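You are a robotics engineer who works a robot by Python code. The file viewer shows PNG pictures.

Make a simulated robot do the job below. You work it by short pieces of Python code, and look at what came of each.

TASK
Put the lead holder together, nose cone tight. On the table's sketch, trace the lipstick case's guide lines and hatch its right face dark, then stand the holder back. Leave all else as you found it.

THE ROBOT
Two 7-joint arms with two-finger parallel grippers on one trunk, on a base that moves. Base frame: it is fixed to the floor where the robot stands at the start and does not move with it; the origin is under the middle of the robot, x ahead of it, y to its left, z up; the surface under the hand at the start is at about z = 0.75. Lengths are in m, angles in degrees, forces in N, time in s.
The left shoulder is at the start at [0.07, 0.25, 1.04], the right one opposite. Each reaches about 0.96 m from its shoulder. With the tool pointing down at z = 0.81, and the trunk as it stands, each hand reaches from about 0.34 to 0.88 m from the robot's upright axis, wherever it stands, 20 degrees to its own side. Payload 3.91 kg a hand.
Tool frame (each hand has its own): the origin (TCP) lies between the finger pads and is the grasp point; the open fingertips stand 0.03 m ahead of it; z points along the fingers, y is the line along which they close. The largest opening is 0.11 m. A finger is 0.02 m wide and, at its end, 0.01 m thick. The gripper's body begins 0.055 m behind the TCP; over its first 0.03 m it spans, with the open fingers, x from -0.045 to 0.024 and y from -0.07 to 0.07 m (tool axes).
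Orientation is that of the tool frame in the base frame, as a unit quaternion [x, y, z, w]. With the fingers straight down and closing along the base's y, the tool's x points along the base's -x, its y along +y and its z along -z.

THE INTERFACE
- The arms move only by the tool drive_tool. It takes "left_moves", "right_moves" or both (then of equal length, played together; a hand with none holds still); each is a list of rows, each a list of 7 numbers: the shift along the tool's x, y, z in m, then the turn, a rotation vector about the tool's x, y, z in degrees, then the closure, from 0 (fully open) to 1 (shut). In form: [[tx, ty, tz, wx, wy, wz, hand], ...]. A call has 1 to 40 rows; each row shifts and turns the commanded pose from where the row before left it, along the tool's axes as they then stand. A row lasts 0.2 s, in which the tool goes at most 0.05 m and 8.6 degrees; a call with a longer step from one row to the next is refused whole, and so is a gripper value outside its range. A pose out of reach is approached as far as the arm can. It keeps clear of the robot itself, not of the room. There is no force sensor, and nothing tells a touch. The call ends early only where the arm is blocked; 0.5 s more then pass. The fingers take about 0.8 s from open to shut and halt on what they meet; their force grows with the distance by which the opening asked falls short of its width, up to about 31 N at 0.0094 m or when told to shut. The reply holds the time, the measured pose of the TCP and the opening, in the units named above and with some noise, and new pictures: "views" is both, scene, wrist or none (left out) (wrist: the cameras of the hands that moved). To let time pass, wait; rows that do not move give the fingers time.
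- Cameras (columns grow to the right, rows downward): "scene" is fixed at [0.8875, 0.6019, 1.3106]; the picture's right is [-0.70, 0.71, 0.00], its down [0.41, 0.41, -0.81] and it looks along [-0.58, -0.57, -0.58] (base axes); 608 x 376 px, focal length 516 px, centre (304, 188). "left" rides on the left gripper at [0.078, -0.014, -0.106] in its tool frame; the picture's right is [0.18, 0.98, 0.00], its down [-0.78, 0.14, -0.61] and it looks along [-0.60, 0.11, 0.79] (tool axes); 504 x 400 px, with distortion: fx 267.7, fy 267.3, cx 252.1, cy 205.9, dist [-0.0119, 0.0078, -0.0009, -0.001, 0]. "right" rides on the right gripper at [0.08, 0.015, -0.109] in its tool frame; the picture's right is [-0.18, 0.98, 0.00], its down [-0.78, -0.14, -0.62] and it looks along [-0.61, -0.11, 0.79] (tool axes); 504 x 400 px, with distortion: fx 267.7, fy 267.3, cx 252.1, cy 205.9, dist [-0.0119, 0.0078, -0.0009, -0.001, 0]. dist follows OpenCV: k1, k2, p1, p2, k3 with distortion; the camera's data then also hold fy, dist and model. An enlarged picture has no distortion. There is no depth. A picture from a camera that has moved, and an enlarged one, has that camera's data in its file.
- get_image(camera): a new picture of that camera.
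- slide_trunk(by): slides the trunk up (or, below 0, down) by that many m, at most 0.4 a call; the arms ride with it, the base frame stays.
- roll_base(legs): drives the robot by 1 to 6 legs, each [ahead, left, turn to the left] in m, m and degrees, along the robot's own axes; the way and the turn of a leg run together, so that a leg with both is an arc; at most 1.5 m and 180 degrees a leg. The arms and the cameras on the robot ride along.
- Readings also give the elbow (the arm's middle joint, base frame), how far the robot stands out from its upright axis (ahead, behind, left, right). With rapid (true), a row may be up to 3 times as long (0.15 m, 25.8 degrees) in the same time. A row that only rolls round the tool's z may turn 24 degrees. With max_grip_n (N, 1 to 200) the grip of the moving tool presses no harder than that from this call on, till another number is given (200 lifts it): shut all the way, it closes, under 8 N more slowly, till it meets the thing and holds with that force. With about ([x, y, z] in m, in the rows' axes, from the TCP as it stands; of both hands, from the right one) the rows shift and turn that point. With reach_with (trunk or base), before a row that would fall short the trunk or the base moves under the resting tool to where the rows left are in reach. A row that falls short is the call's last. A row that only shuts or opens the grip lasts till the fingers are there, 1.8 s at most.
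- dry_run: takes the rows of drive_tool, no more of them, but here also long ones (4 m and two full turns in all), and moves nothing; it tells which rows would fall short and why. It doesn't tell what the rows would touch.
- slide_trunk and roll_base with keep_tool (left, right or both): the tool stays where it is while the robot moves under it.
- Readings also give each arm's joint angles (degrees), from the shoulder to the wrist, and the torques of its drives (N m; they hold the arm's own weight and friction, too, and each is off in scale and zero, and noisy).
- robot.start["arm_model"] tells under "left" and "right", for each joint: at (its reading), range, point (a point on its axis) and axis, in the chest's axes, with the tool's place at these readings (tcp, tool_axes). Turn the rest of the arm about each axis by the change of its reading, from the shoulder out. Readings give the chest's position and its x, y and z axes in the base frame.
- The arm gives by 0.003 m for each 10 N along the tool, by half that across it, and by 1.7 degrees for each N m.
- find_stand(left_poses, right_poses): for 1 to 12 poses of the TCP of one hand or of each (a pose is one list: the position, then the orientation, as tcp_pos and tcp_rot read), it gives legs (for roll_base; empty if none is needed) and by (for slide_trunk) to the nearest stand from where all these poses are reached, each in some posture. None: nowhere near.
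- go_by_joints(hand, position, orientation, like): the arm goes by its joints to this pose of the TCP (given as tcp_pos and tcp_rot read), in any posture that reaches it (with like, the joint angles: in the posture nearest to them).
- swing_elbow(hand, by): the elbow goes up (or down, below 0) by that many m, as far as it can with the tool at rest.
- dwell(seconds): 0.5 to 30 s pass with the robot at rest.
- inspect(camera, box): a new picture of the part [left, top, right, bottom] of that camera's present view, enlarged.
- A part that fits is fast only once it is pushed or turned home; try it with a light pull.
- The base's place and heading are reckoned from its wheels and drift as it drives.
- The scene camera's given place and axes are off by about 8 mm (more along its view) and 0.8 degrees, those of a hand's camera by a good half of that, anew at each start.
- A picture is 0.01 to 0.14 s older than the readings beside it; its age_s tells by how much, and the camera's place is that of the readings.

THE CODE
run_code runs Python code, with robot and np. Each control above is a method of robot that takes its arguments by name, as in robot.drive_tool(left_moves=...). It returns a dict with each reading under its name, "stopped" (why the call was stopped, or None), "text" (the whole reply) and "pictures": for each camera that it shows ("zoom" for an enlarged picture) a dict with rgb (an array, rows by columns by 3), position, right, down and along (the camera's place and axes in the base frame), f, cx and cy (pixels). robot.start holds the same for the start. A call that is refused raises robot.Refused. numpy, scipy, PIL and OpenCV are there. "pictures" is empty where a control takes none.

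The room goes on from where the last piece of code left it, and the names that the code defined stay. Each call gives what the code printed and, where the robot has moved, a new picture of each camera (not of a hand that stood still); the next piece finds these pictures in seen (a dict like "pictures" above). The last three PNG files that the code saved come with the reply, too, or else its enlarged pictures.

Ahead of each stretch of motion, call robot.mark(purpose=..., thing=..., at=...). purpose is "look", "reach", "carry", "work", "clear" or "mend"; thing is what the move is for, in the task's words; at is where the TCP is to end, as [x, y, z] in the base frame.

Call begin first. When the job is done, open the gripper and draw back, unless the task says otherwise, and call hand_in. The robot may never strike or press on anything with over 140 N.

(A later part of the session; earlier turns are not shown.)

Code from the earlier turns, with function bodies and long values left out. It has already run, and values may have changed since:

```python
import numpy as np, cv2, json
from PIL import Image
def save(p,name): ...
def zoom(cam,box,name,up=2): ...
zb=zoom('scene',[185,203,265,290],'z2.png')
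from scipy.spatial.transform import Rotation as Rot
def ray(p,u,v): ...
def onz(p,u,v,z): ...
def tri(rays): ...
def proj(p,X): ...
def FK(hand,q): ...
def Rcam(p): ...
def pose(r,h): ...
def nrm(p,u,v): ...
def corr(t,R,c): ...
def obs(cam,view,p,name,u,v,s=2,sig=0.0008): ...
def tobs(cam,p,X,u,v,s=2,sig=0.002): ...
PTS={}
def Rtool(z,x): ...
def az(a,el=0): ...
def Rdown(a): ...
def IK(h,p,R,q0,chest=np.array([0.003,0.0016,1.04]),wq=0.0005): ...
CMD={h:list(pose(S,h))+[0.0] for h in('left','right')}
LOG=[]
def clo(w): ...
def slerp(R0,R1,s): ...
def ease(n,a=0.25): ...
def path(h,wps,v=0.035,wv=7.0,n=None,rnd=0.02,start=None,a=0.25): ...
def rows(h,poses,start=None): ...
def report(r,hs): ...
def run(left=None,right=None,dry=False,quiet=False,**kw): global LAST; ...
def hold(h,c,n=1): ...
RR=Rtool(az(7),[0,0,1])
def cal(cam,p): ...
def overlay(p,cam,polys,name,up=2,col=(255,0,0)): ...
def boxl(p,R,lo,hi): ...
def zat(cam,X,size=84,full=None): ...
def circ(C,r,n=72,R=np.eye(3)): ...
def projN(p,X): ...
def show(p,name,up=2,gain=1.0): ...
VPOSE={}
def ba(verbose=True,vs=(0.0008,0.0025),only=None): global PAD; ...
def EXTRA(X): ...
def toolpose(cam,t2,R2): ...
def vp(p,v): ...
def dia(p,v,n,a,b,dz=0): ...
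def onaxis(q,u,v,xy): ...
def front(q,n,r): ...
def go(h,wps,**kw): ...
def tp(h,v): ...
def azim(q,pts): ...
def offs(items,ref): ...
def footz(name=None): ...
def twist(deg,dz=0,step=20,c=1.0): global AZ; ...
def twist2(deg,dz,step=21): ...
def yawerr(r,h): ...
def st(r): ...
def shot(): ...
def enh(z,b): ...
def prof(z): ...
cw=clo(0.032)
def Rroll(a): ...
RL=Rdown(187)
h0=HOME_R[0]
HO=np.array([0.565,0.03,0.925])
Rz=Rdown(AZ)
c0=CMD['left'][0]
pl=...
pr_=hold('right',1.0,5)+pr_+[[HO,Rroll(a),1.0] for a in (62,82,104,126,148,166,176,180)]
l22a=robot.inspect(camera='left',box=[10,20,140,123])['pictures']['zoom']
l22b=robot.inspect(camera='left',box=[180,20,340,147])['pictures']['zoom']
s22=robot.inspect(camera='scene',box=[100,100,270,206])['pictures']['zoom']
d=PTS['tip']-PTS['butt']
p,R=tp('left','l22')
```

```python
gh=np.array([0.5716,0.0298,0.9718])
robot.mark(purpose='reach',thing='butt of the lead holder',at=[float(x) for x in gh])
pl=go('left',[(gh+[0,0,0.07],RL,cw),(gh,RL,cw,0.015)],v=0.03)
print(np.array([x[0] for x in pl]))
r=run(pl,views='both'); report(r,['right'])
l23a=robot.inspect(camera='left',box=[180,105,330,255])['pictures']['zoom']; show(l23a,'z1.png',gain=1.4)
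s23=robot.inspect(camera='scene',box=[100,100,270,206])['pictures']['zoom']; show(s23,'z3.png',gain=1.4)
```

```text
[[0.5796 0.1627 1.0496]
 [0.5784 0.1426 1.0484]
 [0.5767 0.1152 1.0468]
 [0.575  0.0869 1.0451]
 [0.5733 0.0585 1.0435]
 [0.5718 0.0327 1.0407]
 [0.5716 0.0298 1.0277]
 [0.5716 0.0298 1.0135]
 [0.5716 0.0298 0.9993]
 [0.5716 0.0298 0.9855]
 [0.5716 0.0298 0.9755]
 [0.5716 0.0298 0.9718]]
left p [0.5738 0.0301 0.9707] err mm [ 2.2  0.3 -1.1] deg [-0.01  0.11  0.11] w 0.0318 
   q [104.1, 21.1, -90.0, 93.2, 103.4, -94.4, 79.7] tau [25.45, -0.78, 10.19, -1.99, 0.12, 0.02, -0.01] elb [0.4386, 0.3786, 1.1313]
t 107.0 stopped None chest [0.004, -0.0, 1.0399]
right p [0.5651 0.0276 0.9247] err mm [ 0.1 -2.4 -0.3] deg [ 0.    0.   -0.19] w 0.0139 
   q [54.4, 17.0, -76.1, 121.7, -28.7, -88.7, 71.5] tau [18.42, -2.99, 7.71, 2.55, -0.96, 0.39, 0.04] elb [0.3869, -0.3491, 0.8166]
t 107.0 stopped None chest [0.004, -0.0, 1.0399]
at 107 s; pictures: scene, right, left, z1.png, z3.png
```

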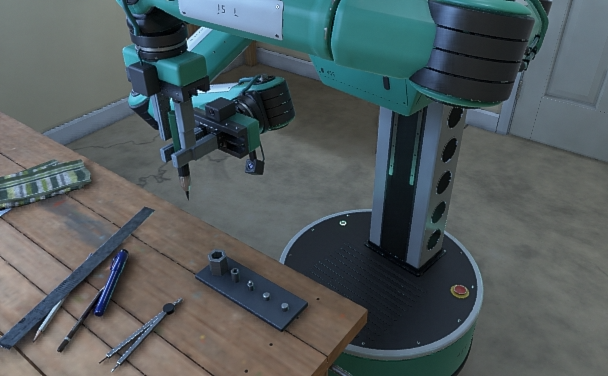

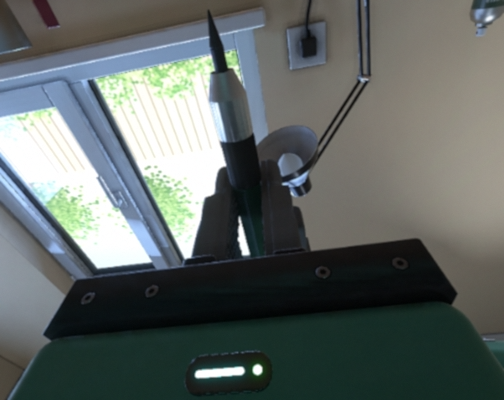

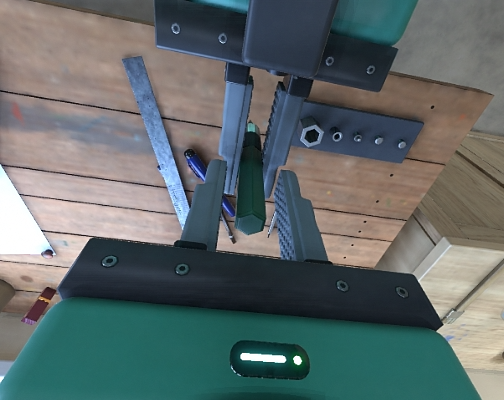

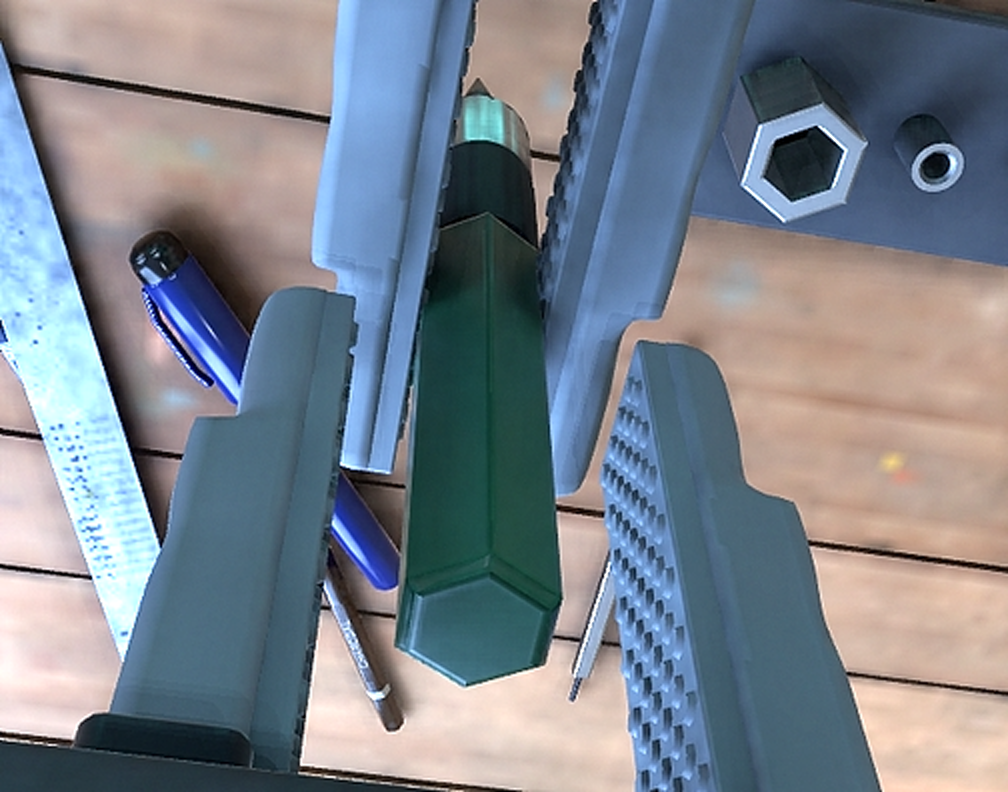

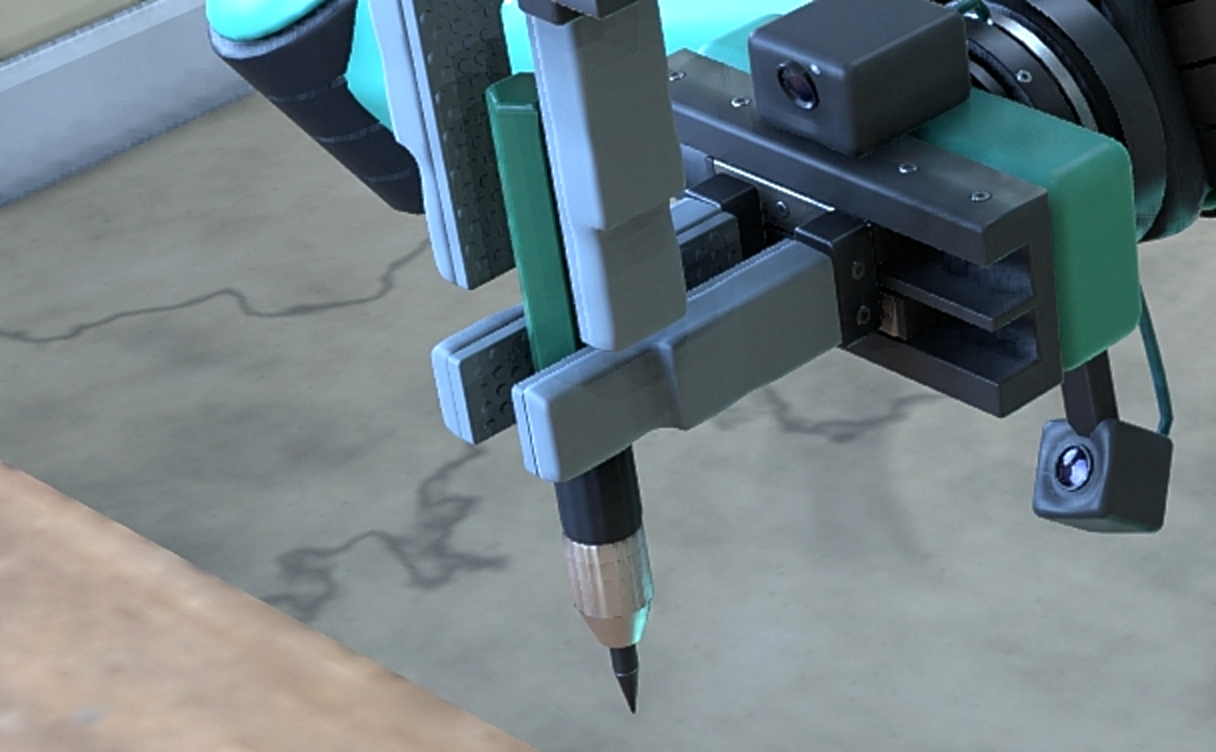

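```python
for n,a in dict(lsock=(938,167),h187=(823,105),h127=(867,144),h247=(757,124),h307=(739,183),h7=(782,222),h67=(846,202),tip=(479,79)).items(): obs('left','l23',l23a,n,*a,sig=0.0013)
obs('left','l23',l23a,'butt',477,632,sig=0.002)
ba(only=['butt','tip'])
p,R=tp('left','l23'); print(p,(p-CMD['left'][0])*1000,np.degrees(Rot.from_matrix(R@CMD['left'][1].T).as_rotvec()))
for n in('butt','tip'): print(n,1000*R.T@(PTS[n]-p))
```

```text
left [0.09 0.06 0.32] [ -0.25  -3.41 -14.58] sd [0.12 0.11 0.11] [0.37 0.43 0.63]
right [-0.21  0.25 -0.17] [ 0.03 -4.11 -5.74] sd [0.18 0.15 0.12] [0.47 0.61 0.66]
scene [-0.1  -0.51  0.39] [-2.87 -0.38 -3.75] sd [0.36 0.28 0.17] [3.66 4.74 2.43]
pad [0.0017 0.8993 0.0497]
butt [0.5717 0.0286 0.9893] [0.66 0.52 0.89]
tip [0.573  0.0294 0.8387] [0.58 0.47 1.13]
worst [('left', 'tool', [-0.15, 0.74]), ('s', 'h307', [-0.02, -0.71]), ('l6', 'collet', [-0.64, 0.13]), ('s', 'tip', [0.06, 0.6]), ('l22', 'pin', [0.14, 0.54]), ('left', 'tool', [-0.38, -0.4]), ('left', 'tool', [0.51, -0.02]), ('right', 'tool', [-0.06, -0.5])]
views {'l0': ([-0.03, -0.02, -0.03], [-0.06, -0.11, 0.19]), 'l1': ([-0.02, -0.07, -0.01], [0.93, -0.59, 1.22]), 'l11': ([0.02, 0.07, 0.1], [-0.74, 0.72, -0.03]), 'l12': ([-0.03, -0.03, -0.04], [0.47, -0.4, -0.09]), 'l16': ([0.13, 0.02, -0.01], [-0.86, 1.14, 0.37]), 'l17': ([0.05, -0.01, 0.02], [-0.04, 0.53, 0.24]), 'l2': ([-0.01, 0.03, 0.02], [0.45, 1.13, -0.44]), 'l22': ([-0.01, 0.03, 0.09], [-0.03, 0.31, -0.33]), 'l23': ([-0.09, -0.02, -0.0], [0.08, -0.08, -0.46]), 'l3': ([-0.02, 0.01, -0.04], [0.19, -0.4, -0.1]), 'l6': ([0.02, 0.01, 0.01], [-0.14, -0.4, -0.31]), 'l7': ([0.03, 0.11, 0.03], [-0.81, -0.29, -0.21]), 'r0': ([0.05, -0.08, -0.05], [0.09, 0.3, 0.18]), 'r1': ([-0.05, -0.02, -0.08], [0.26, -0.7, 0.24]), 'r18': ([-0.1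, -0.0, -0.05], [0.09, -0.86, -0.28])}
[0.5727 0.0297 0.9738] [ 1.0504 -0.1144  2.0451] [0.0212 0.0008 0.1063]
butt [  1.1292  -0.9833 -15.4061]
tip [ -0.2913  -0.4059 135.145 ]
at 107 s; pictures: none, as the robot has not moved
```

```python
g=CMD['left'][0]+R@np.array([0.0007,-0.0009,0.002])
r=run([[g,RL,clo(0.02)],[g,RL,clo(0.02)],[g,RL,1.0]],views='both',max_grip_n=200); report(r,['right'])
HAND_L=[g.copy(),RL.copy()]; HAND_R=[CMD['right'][0].copy(),CMD['right'][1].copy()]
l24a=robot.inspect(camera='left',box=[180,105,330,255])['pictures']['zoom']; show(l24a,'z1.png',gain=1.4)
s24=robot.inspect(camera='scene',box=[100,100,270,206])['pictures']['zoom']; show(s24,'z3.png',gain=1.4)
```

```text
left p [0.5715 0.0294 0.9719] err mm [0.5 0.6 2.1] deg [-0.01  0.23  0.11] w 0.0143 
   q [104.0, 21.0, -90.1, 93.2, 103.3, -94.3, 79.9] tau [25.03, -0.21, 10.59, -1.2, 0.2, 0.02, 0.03] elb [0.4377, 0.3761, 1.1309]
t 108.0 stopped None chest [0.004, -0.0, 1.0399]
right p [0.5649 0.0276 0.9247] err mm [-0.1 -2.4 -0.3] deg [ 0.16  0.01 -0.19] w 0.0139 
   q [54.4, 17.0, -76.1, 121.7, -28.7, -88.8, 71.5] tau [18.11, -2.56, 8.65, 2.55, -0.74, 0.49, -0.09] elb [0.3869, -0.3491, 0.8166]
t 108.0 stopped None chest [0.004, -0.0, 1.0399]
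at 108 s; pictures: scene, right, left, z1.png, z3.png
```

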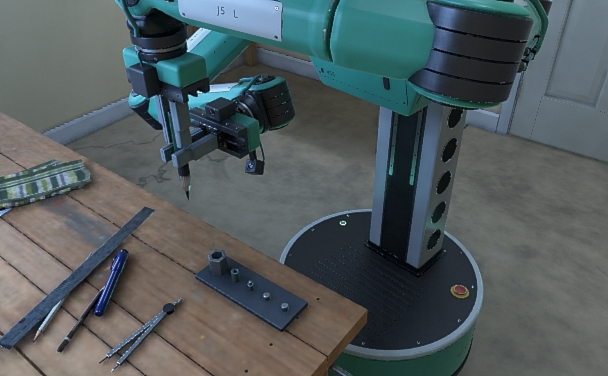

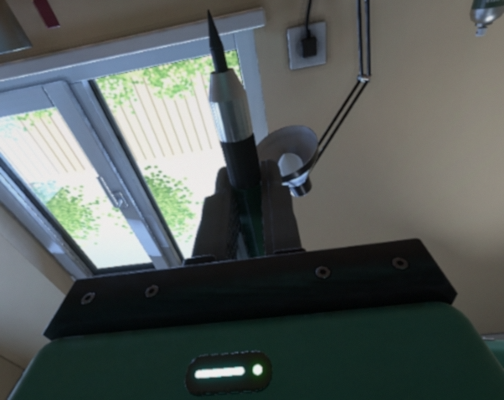

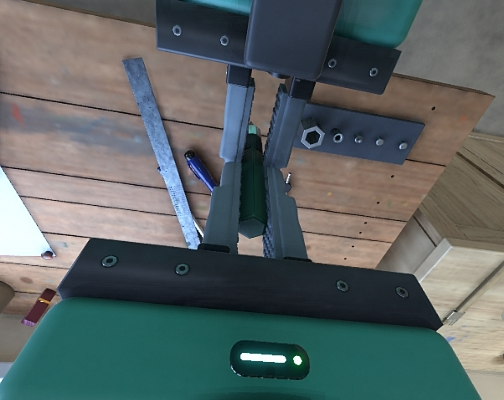

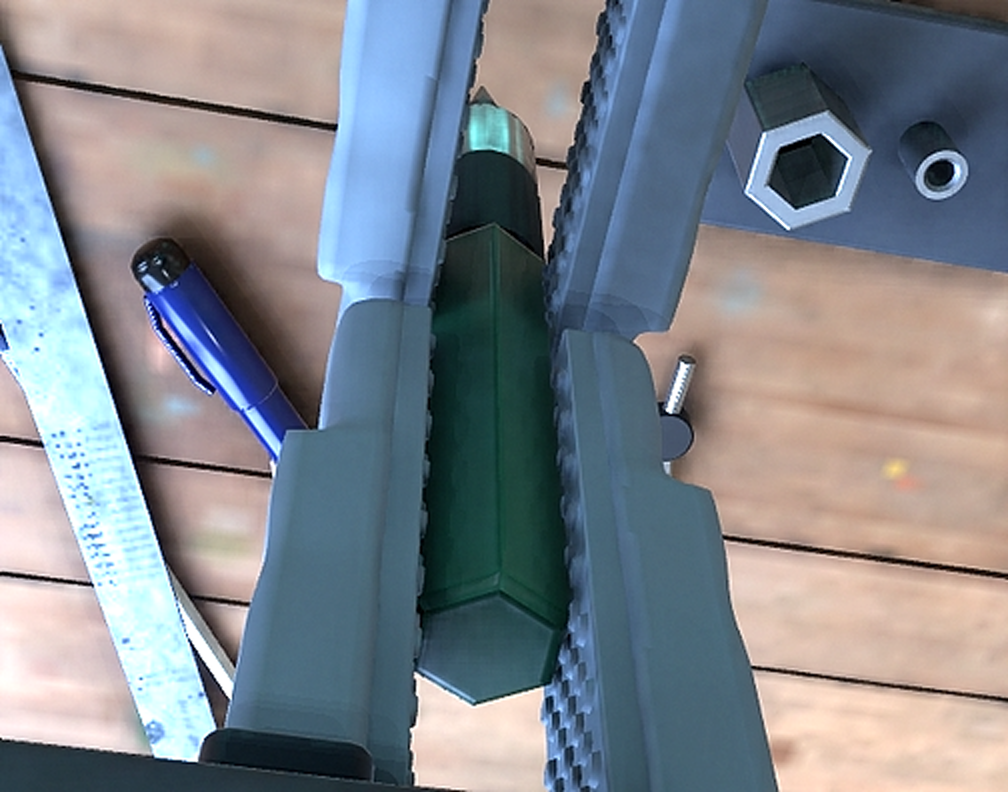

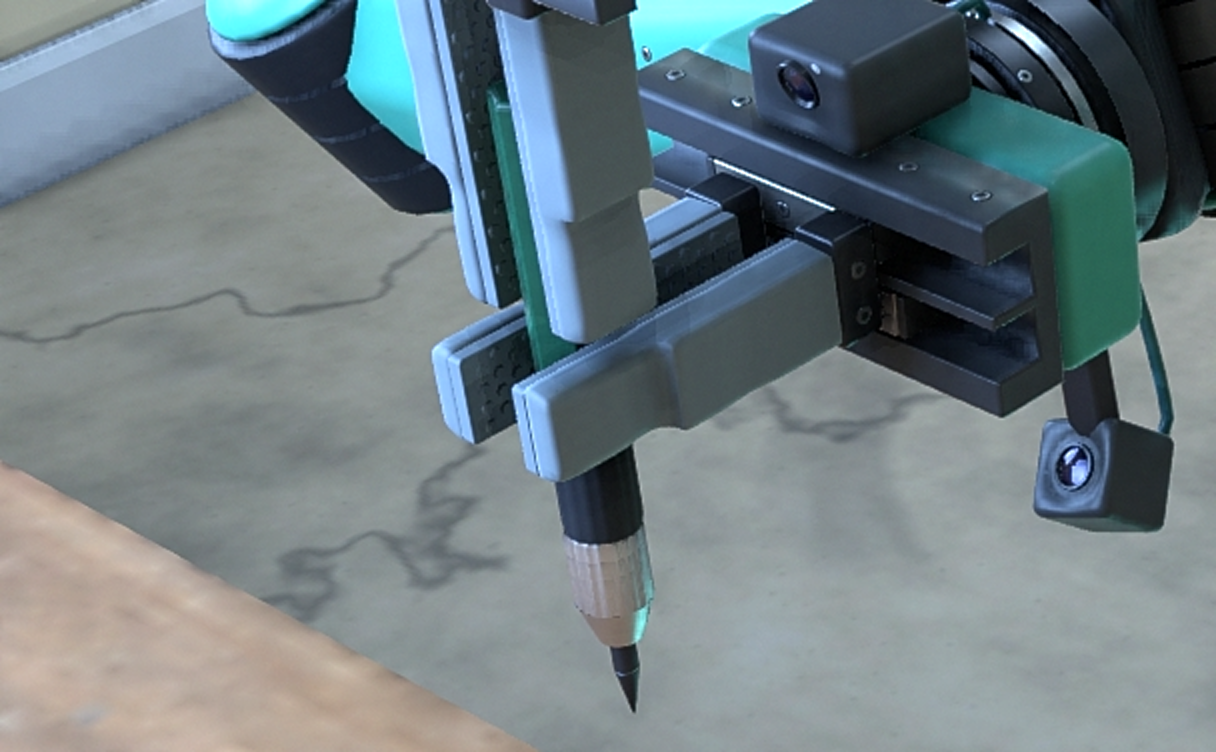

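```python
robot.mark(purpose='clear',thing='lead holder, right hand',at=[0.50,0.02,0.925])
cr=clo(0.032)
run(None,hold('right',cr,1),quiet=True)
pk=HAND_R[0]-0.065*az(7)
pr_=go('right',[(pk,HAND_R[1],cr)],v=0.016)
pre=np.array([0.67,0.125,0.965])
robot.mark(purpose='carry',thing='lead holder to the sketch',at=[0.87,-0.39,0.9])
pl=hold('left',1.0,2)+go('left',[(CMD['left'][0]+0.02*az(7),RL,1.0),(pre,RL,1.0)],v=0.026)
r=run(pl,pr_,views='both')
l25a=robot.inspect(camera='left',box=[210,95,294,162])['pictures']['zoom']; show(l25a,'z1.png',gain=1.2)
l25b=robot.inspect(camera='left',box=[250,20,450,179])['pictures']['zoom']; show(l25b,'z2.png',gain=1.2)
s25=zat('scene',pre+[0,0,-0.115]); show(s25,'z3.png',gain=1.4)
```

```text
left p [0.6702 0.1257 0.9646] err mm [ 0.2  0.7 -0.4] deg [0.09 0.35 0.11] w 0.0143 
   q [102.2, 26.2, -91.4, 79.0, 100.0, -96.1, 60.4] tau [26.96, -0.93, 10.2, -1.09, -0.01, 0.1, 0.0] elb [0.43, 0.4069, 1.1166]
right p [0.4977 0.0221 0.9255] err mm [-2.8  0.   0.5] deg [ 0.07  0.17 -0.27] w 0.0325 
   q [51.8, 16.2, -79.3, 130.3, -33.3, -97.3, 68.4] tau [16.77, -2.93, 7.85, 1.98, -0.73, 0.51, -0.01] elb [0.38, -0.3423, 0.8022]
t 111.7 stopped None chest [0.0043, -0.0001, 1.0378]
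at 112 s; pictures: scene, right, left, z1.png, z2.png, z3.png
```

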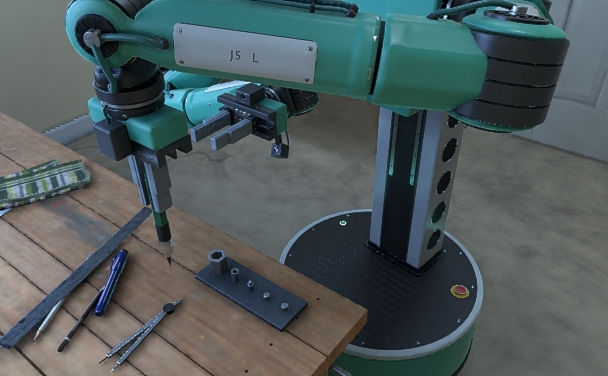

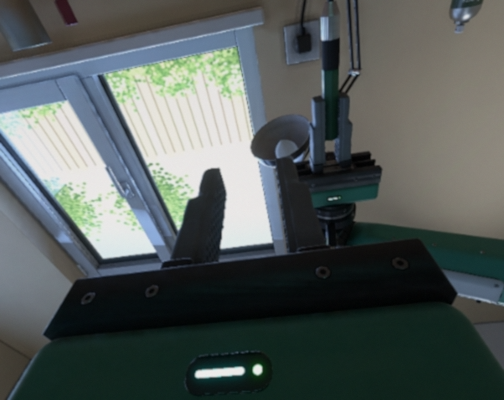

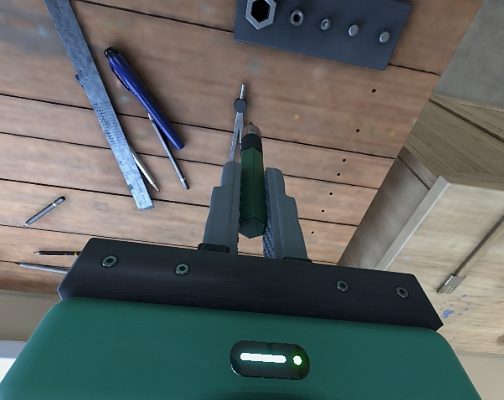

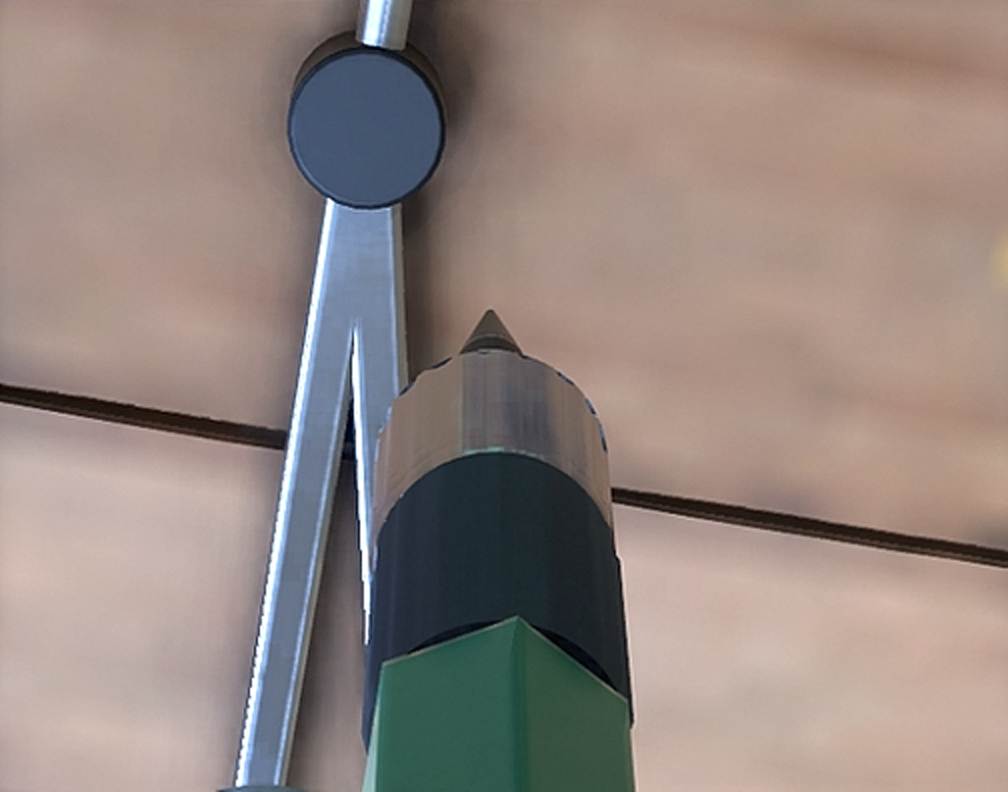

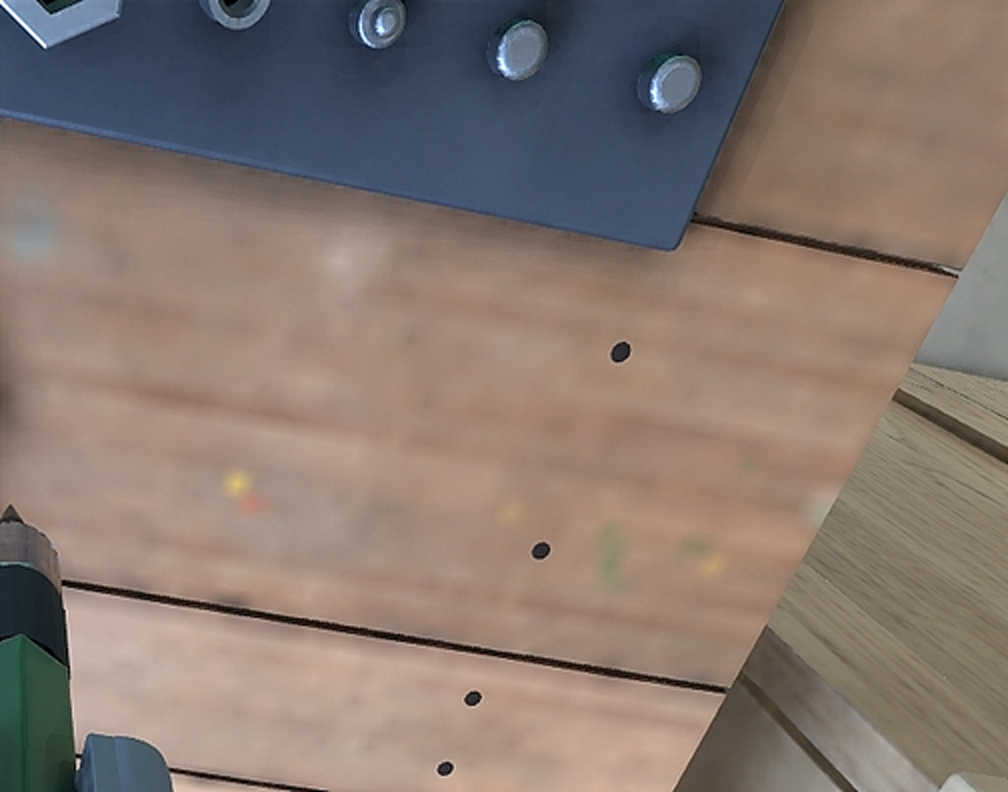

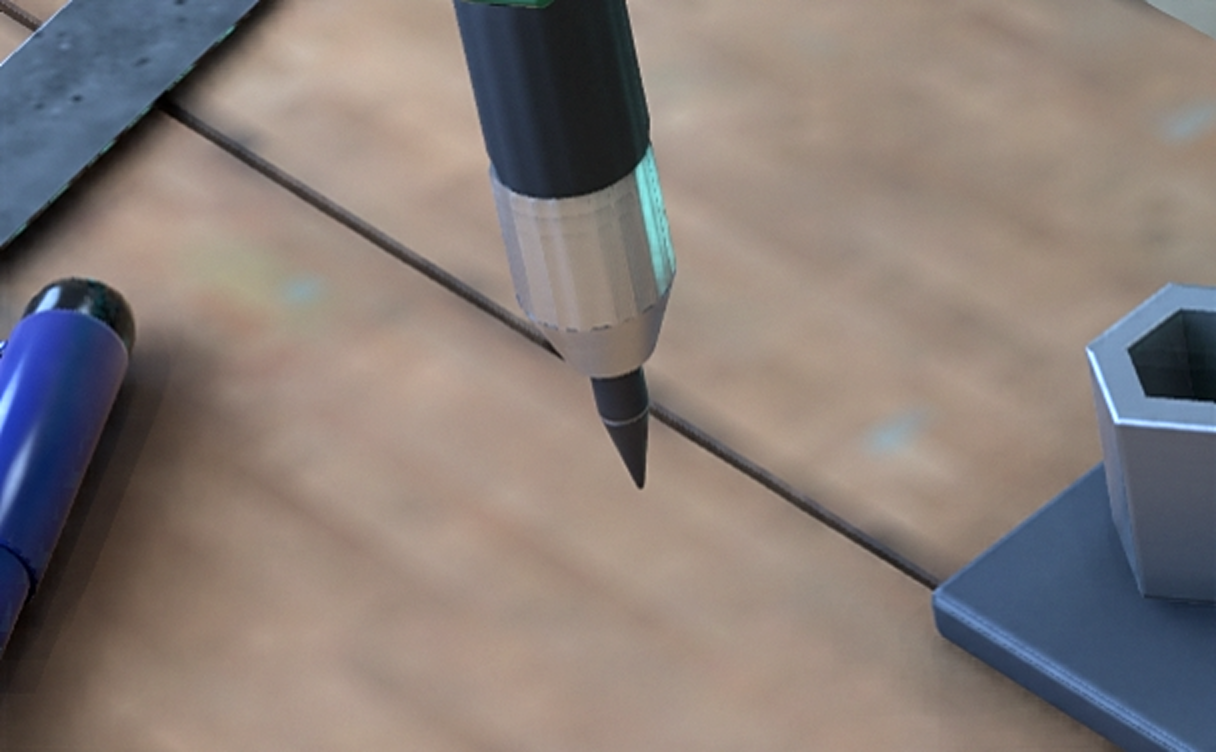

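```python
for n,a in dict(pin=(384,18),pegB=(521,49),pegA=(675,83),nail3=(620,352),nail4=(541,551),h7=(45,48)).items(): obs('left','l25',l25b,n,*a,sig=0.001)
obs('left','l25',l25a,'tip2',489,313,sig=0.0005); obs('scene','s',s25,'tip2',640,486,sig=0.0005)
ba(only=['tip2'])
p,R=tp('left','l25'); print(p,(p-CMD['left'][0])*1000,np.degrees(Rot.from_matrix(R@CMD['left'][1].T).as_rotvec()))
TIPT=R.T@(PTS['tip2']-p); tc,Rcm=VPOSE['l25']; TIPC=Rcm.T@(PTS['tip2']-tc); print('tip in tool',TIPT*1000,'in cam',TIPC*1000)
print('base now',np.mean([l[0]['robot x, y, heading'] for l in LOG],0),np.std([l[0]['robot x, y, heading'] for l in LOG],0))
CMD0={h:list(CMD[h]) for h in CMD}
r=robot.roll_base(legs=[[0.19,-0.315,-15]]); print(r['text'])
```

```text
left [0.1  0.01 0.31] [ -0.1   -3.38 -14.64] sd [0.11 0.11 0.11] [0.36 0.42 0.63]
right [-0.25  0.24 -0.16] [ 0.04 -4.24 -5.74] sd [0.18 0.15 0.12] [0.46 0.61 0.66]
scene [ 0.03 -0.55  0.47] [-2.4   1.36 -3.15] sd [0.36 0.27 0.17] [3.55 4.64 2.24]
pad [0.0094 0.9082 0.0796]
tip2 [0.6694 0.1263 0.8343] [0.53 0.46 0.87]
worst [('left', 'tool', [-0.16, 0.75]), ('l25', 'pin', [0.45, 0.61]), ('s', 'h307', [-0.05, -0.64]), ('l6', 'collet', [-0.63, 0.13]), ('s', 'tip', [0.06, 0.61]), ('l23', 'lsock', [-0.59, -0.01]), ('left', 'tool', [-0.39, -0.39]), ('left', 'tool', [-0.48, -0.16])]
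views {'l0': ([-0.02, -0.03, -0.02], [-0.1, -0.04, 0.3]), 'l1': ([-0.03, -0.08, -0.03], [0.84, -0.72, 1.29]), 'l11': ([0.02, 0.06, 0.09], [-0.75, 0.58, 0.03]), 'l12': ([-0.04, -0.03, -0.05], [0.48, -0.52, -0.08]), 'l16': ([0.13, 0.02, -0.02], [-0.87, 1.04, 0.35]), 'l17': ([0.04, -0.0, 0.02], [-0.04, 0.45, 0.21]), 'l2': ([-0.0, -0.0, 0.02], [0.35, 0.95, -0.39]), 'l22': ([-0.0, 0.03, 0.09], [-0.03, 0.34, -0.47]), 'l23': ([-0.08, -0.02, 0.01], [0.05, 0.0, -0.5]), 'l25': ([0.04, 0.06, 0.04], [0.5, 0.49, 0.19]), 'l3': ([-0.03, 0.02, -0.03], [0.1, -0.38, -0.13]), 'l6': ([0.03, 0.01, 0.0], [-0.18, -0.45, -0.38]), 'l7': ([0.03, 0.12, 0.03], [-0.9, -0.3, -0.25]), 'r0': ([0.04, -0.07, -0.07], [-0.08, 0.29, 0.14]), 'r1': ([-0.06, -0.03, -0.09], [0.36, -0.72, 0.22]), 'r18': ([-0.1, -0.0, -0.05], [0.1, -0.92, -0.28])}
[0.6701 0.1266 0.9645] [ 0.0792  1.5618 -0.5064] [0.0211 0.2234 0.0131]
tip in tool [  0.2057  -0.3026 130.2109] in cam [ -1.1958 -78.9007 249.7075]
base now [-0.0009  0.0027  0.1   ] [0. 0. 0.]
time_s: 114.4
left_tcp_pos: [0.8334, -0.3871, 0.9659]
left_tcp_rot: [0.063, 0.998, 0.0, -0.001]
left_gripper_width: 0.0143
left_joint angles: [102.2, 26.3, -91.3, 79.1, 99.9, -95.9, 60.4]
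left_joint torques: [27.55, -0.64, 9.98, -0.74, 0.12, -0.08, 0.07]
left_elbow: [0.6731, -0.054, 1.117]
right_tcp_pos: [0.6435, -0.4465, 0.9249]
right_tcp_rot: [0.048, 0.706, -0.046, 0.705]
right_gripper_width: 0.0325
right_joint angles: [51.8, 16.2, -79.3, 130.3, -33.3, -97.2, 68.4]
right_joint torques: [16.43, -1.69, 7.31, 2.04, -0.85, 0.48, -0.02]
right_elbow: [0.4341, -0.7657, 0.8]
trunk travel left (down, up): [-0.474, 0.466]
robot x, y, heading: [0.1566, -0.3446, -14.4]
stands out: [0.724, 0.29, 0.483, 0.418]
chest position: [0.1583, -0.3426, 1.0381]
chest axes: [[0.9684, -0.2492, -0.0044], [0.2492, 0.9684, -0.0001], [0.0042, -0.001, 1.0]]
at 114 s; pictures: scene, right, left
```

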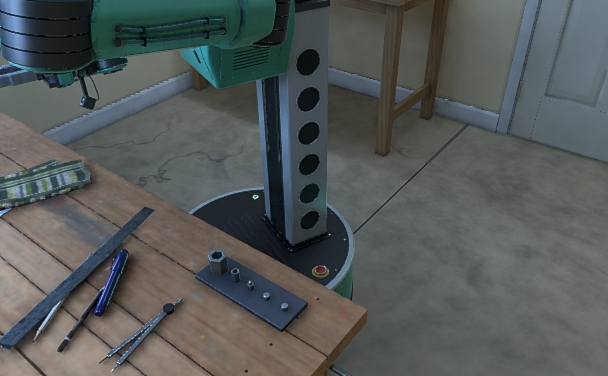

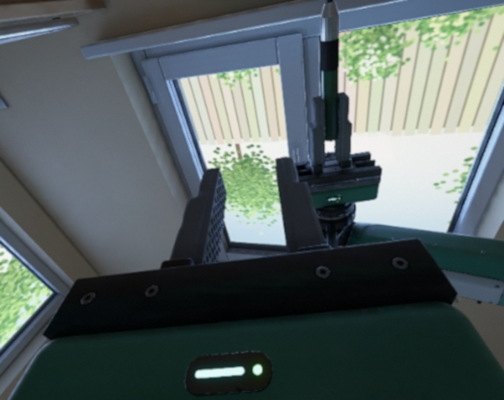

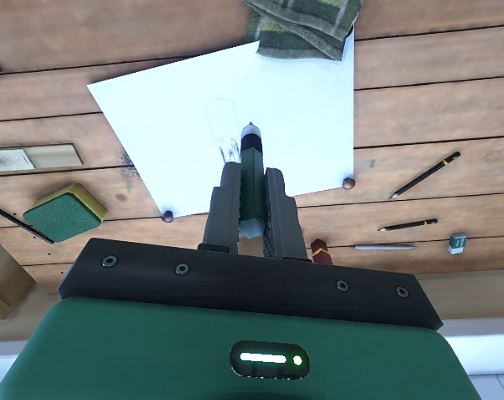

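```python
LAST=r
B0=np.array([-0.0009,0.0027,0.1]); B1=np.array(r['robot x, y, heading'])
def movebase(pose_,Ba,Bb):
    Rz=Rot.from_euler('z',Bb[2]-Ba[2],degrees=True).as_matrix()
    return [Rz@(pose_[0]-np.r_[Ba[:2],0])+np.r_[Bb[:2],0],Rz@pose_[1]]+list(pose_[2:])
for h in CMD: CMD[h]=movebase(CMD0[h],B0,B1)
report(r,['left','right'])
def stretch(z,name,up=2,lo=None):
    g=np.asarray(z['rgb']).astype(np.float32)
    bg=cv2.medianBlur(np.asarray(z['rgb']).astype(np.uint8),31).astype(np.float32)
    d=np.clip(230+(g-bg)*5,0,255).astype(np.uint8)
    Image.fromarray(cv2.resize(d,None,fx=up,fy=up,interpolation=cv2.INTER_CUBIC)).save(name)
p1a=robot.inspect(camera='left',box=[175,85,285,172])['pictures']['zoom']; show(p1a,'z1.png'); stretch(p1a,'z2.png')
p1b=robot.inspect(camera='left',box=[80,10,370,240])['pictures']['zoom']; show(p1b,'z3.png')
```

```text
left p [ 0.8334 -0.3871  0.9659] err mm [-3.4  7.1  0.9] deg [0.01 0.11 0.28] w 0.0143 
   q [102.2, 26.3, -91.3, 79.1, 99.9, -95.9, 60.4] tau [27.55, -0.64, 9.98, -0.74, 0.12, -0.08, 0.07] elb [0.6731, -0.054, 1.117]
right p [ 0.6435 -0.4465  0.9249] err mm [-3.4  4.9 -0.1] deg [ 0.17  0.07 -0.12] w 0.0325 
   q [51.8, 16.2, -79.3, 130.3, -33.3, -97.2, 68.4] tau [16.43, -1.69, 7.31, 2.04, -0.85, 0.48, -0.02] elb [0.4341, -0.7657, 0.8]
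t 114.4 stopped None chest [0.1583, -0.3426, 1.0381]
at 114 s; pictures: z1.png, z2.png, z3.png
```

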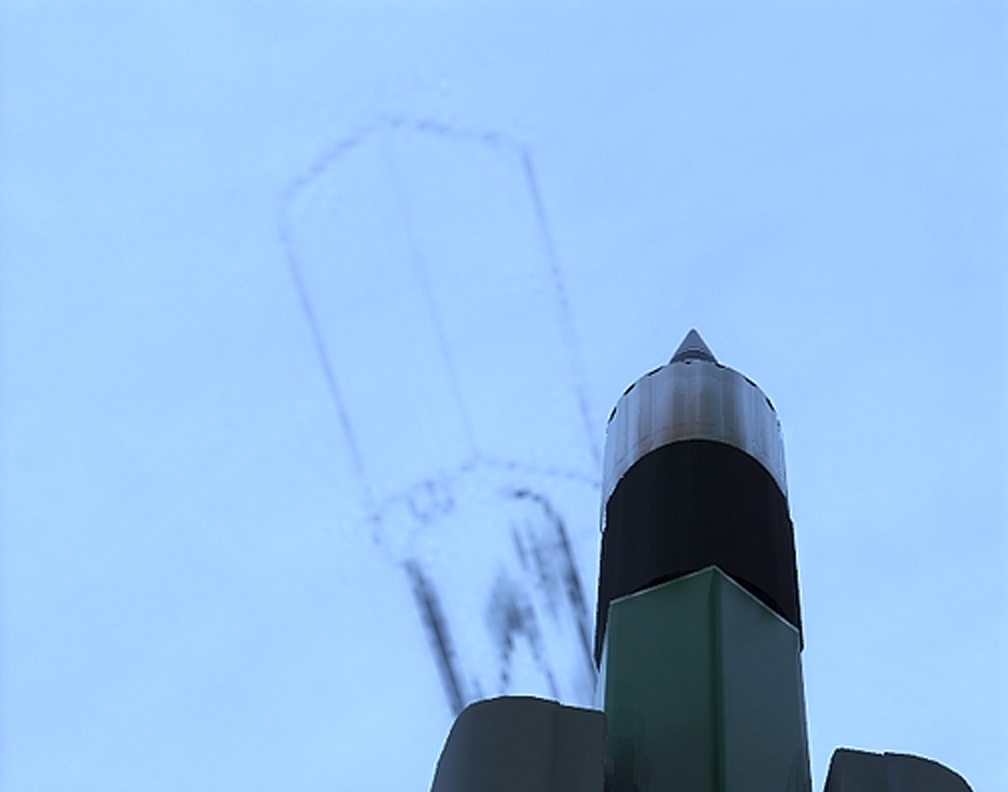

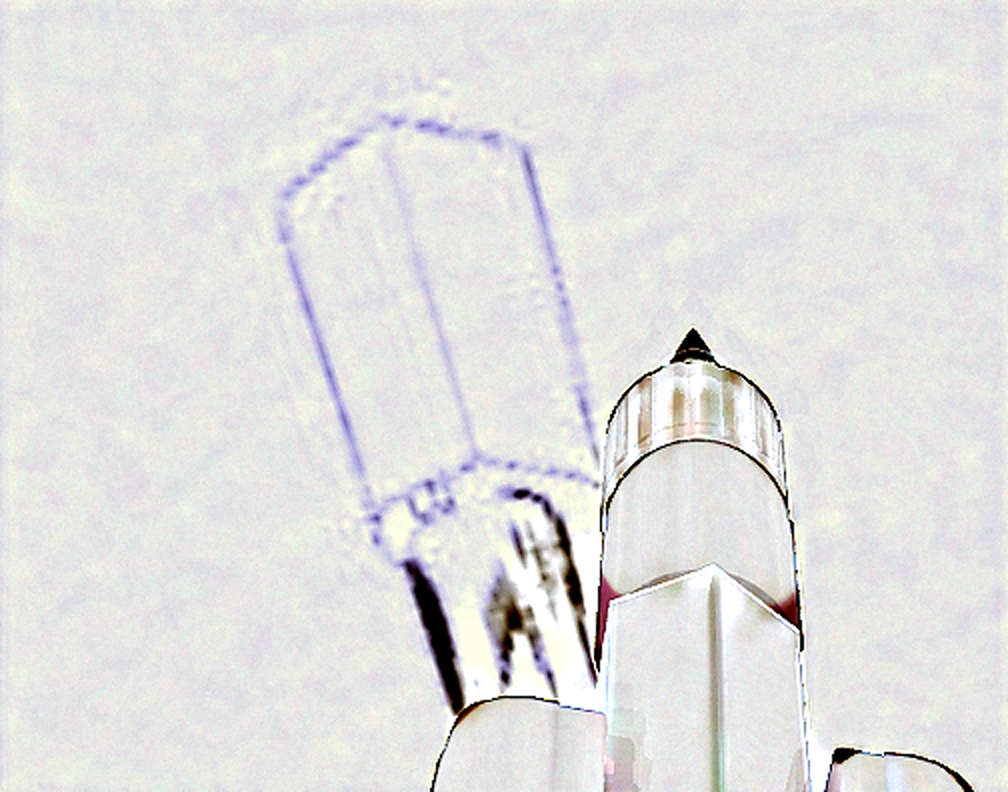

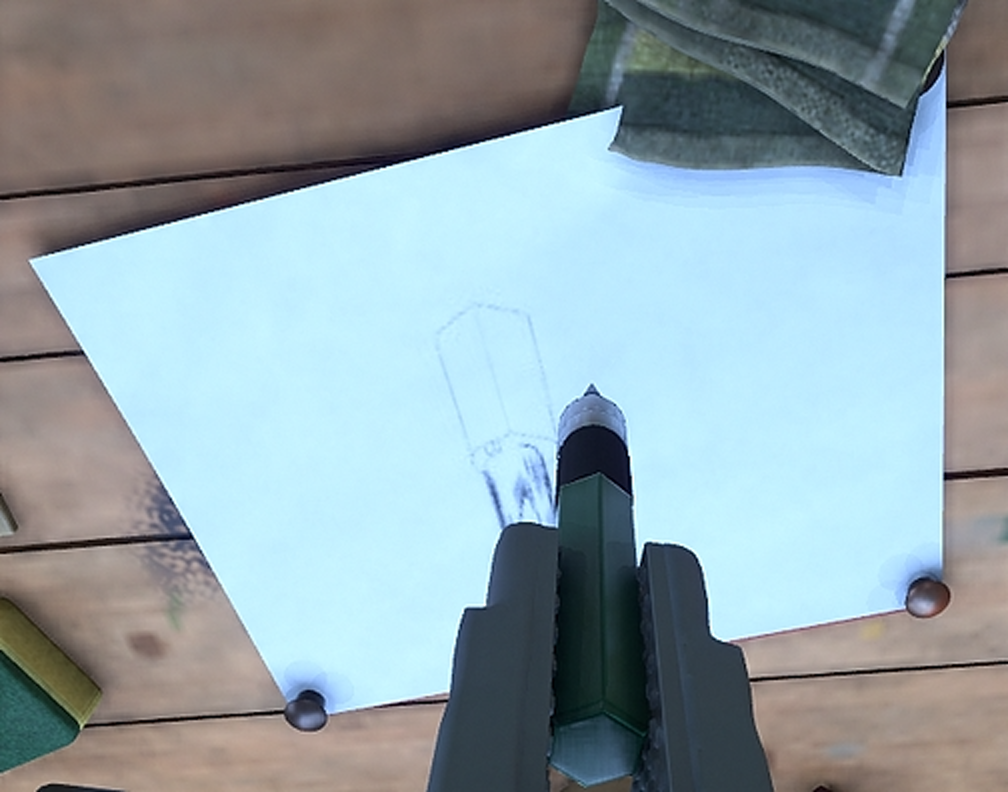

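```python
q=cal('left',p1a)
for n,a in dict(bc=(390,120),br=(283,200),bl=(523,146),tc=(477,460),tr=(373,515),tl=(600,485)).items(): print(n,onz(q,a[0]/2,a[1]/2,0.7515))
q=cal('left',p1b)
C=[onz(q,a[0]/2,a[1]/2,0.7515) for a in [(29,260),(946,25),(942,603),(297,720)]]
print(np.array(C),[np.linalg.norm(C[i]-C[(i+1)%4]).round(4) for i in range(4)],[np.degrees(np.arctan2(*(C[(i+1)%4]-C[i])[1::-1])).round(1) for i in range(4)])
print('tip',q['position']+Rcam(q)@TIPC)
def rect(q,O,ex,ey,W,H,res=10,z=None):
    u=(np.arange(int(W*res))+.5)/res-W/2; v=H/2-(np.arange(int(H*res))+.5)/res
    U,V=np.meshgrid(u,v); X=O+np.outer(U.ravel()/1000,ex)+np.outer(V.ravel()/1000,ey)
    uv=projN(q,X).astype(np.float32)-0.5
    return cv2.remap(np.asarray(q['rgb']).astype(np.uint8),uv[:,0].reshape(U.shape),uv[:,1].reshape(U.shape),cv2.INTER_CUBIC,borderValue=(0,0,0))
O=np.mean(C,0); ey=(C[3]-C[0]+C[2]-C[1]); ey/=np.linalg.norm(ey); ex=np.cross(ey,[0,0,1]); print(O,ex,ey)
Image.fromarray(rect(cal('left',p1b),O,ex,ey,330,250,3)).save('z1.png')
Image.fromarray(rect(cal('left',p1a),O,ex,ey,110,150,7)).save('z2.png')
```

```text
bc [ 0.8384 -0.4288  0.7515]
br [ 0.8495 -0.4434  0.7515]
bl [ 0.8409 -0.4113  0.7515]
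tc [ 0.8849 -0.4178  0.7515]
tr [ 0.894  -0.4329  0.7515]
tl [ 0.8878 -0.4001  0.7515]
[[ 0.8313 -0.5795  0.7515]
 [ 0.7524 -0.2884  0.7515]
 [ 0.9535 -0.2326  0.7515]
 [ 1.0334 -0.5202  0.7515]] [np.float64(0.3016), np.float64(0.2087), np.float64(0.2985), np.float64(0.2107)] [np.float64(105.2), np.float64(15.5), np.float64(-74.5), np.float64(-163.7)]
tip [ 0.8335 -0.3891  0.8361]
[ 0.8927 -0.4052  0.7515] [ 0.2743 -0.9617  0.    ] [0.9617 0.2743 0.    ]
at 114 s; pictures: z1.png, z2.png
```

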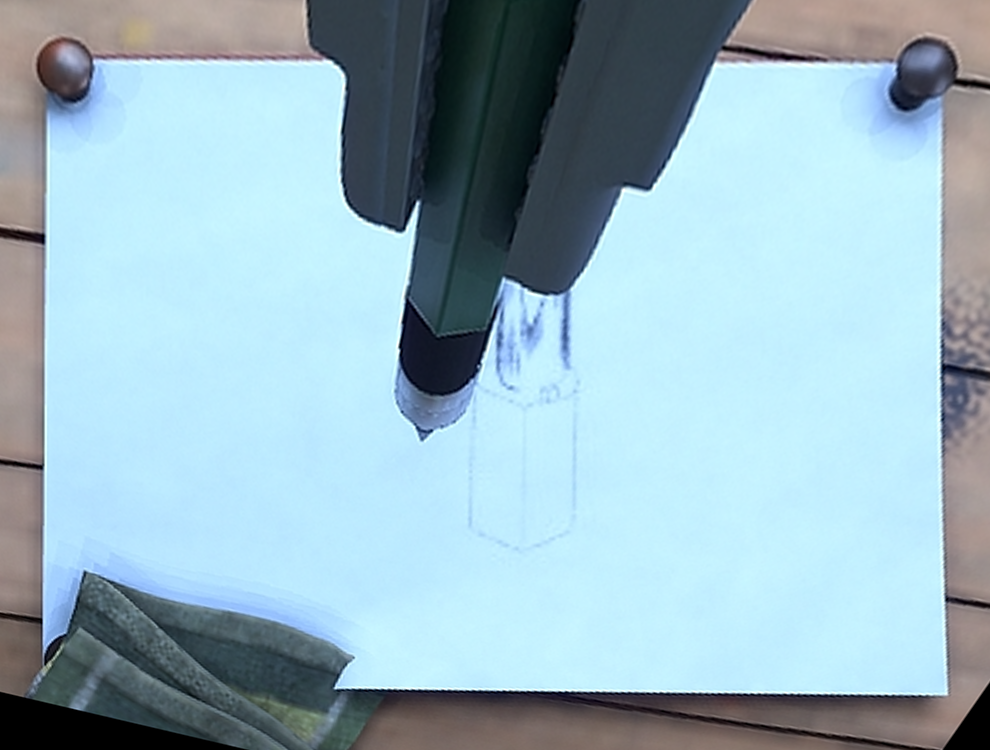

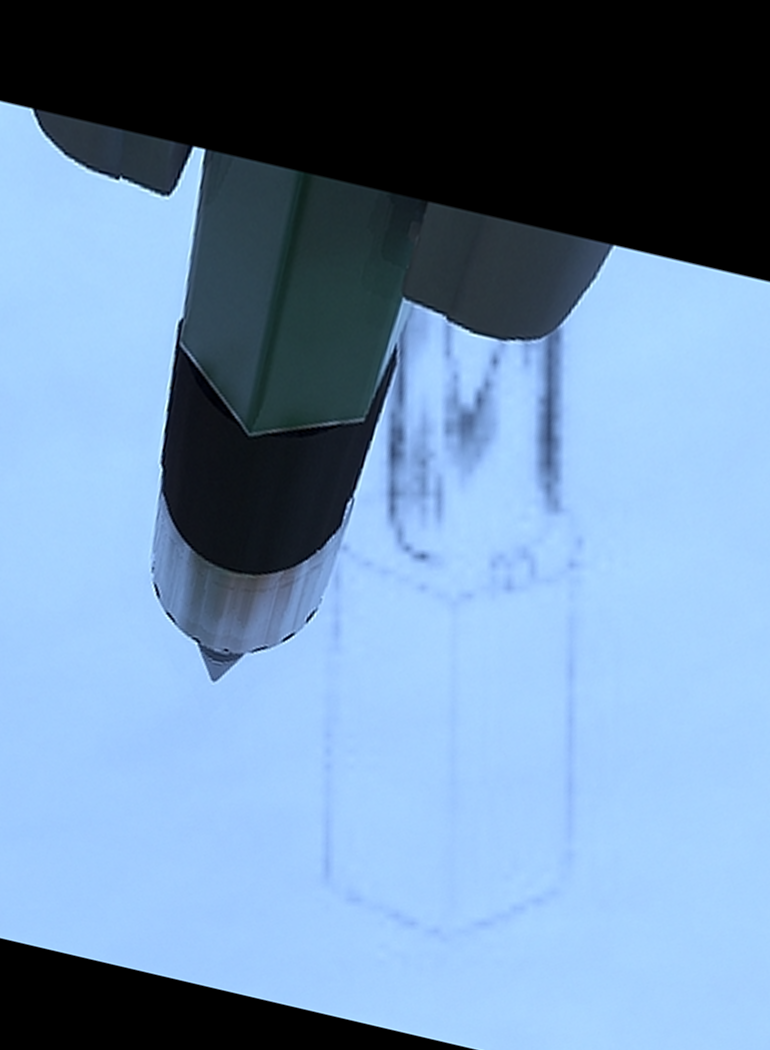

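```python
for h in CMD: CMD[h][0]=CMD[h][0]+np.array([-0.0034,0.006,0])
SYNC=np.array([-0.0034,0.006,0])
full0=robot.get_image(camera='left')['pictures']['left']
def grab():
    out={'full':robot.get_image(camera='left')['pictures']['left']}
    return out
RD=CMD['left'][1].copy()
ZP=0.7515
def PW(X,Y,h=0): return O+X/1000*ex+Y/1000*ey+np.array([0,0,h/1000])
tip0=cal('left',full0)['position']+Rcam(cal('left',full0))@TIPC
TOFF=CMD['left'][0]-tip0; print(TOFF)
# extra sharp tiles of this view for the stereo fit
def tiles(boxes): return [robot.inspect(camera='left',box=b)['pictures']['zoom'] for b in boxes]
T0=tiles([[60,60,144,127],[130,180,214,247],[310,150,394,217],[240,20,324,87],[310,10,394,77]])
robot.mark(purpose='reach',thing="lipstick case's guide lines",at=[float(x) for x in PW(27,-6)+TOFF])
g=PW(42,-2,18)+TOFF
ps=go('left',[(g+[0,0,0.012],RD,1.0),(g,RD,1.0,0.008)],v=0.022)
r=run(ps,views='wrist'); full1=r['pictures']['left']
p2a=zat('left',PW(10,-30)); show(p2a,'z1.png'); 
p2b=zat('left',PW(10,20)); 
p2c=zat('left',PW(10,-5),size=170)
Image.fromarray(rect(cal('left',p2c),PW(10,0),ex,ey,100,150,7)).save('z2.png')
stretch(p2a,'z3.png')
```

```text
[-0.0002  0.0009  0.1289]
left p [ 0.9021 -0.443   0.8984] err mm [ 0.   2.2 -0. ] deg [-0.11  0.01  0.28] w 0.0143 
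   q [96.3, 13.7, -93.9, 56.8, 96.3, -91.2, 50.1] tau [29.72, -1.01, 9.28, -0.56, -0.05, -0.08, -0.01] elb [0.6802, -0.1422, 1.0807]
t 116.4 stopped None chest [0.1583, -0.3424, 1.0382]
at 116 s; pictures: scene, right, left, z1.png, z2.png, z3.png
```

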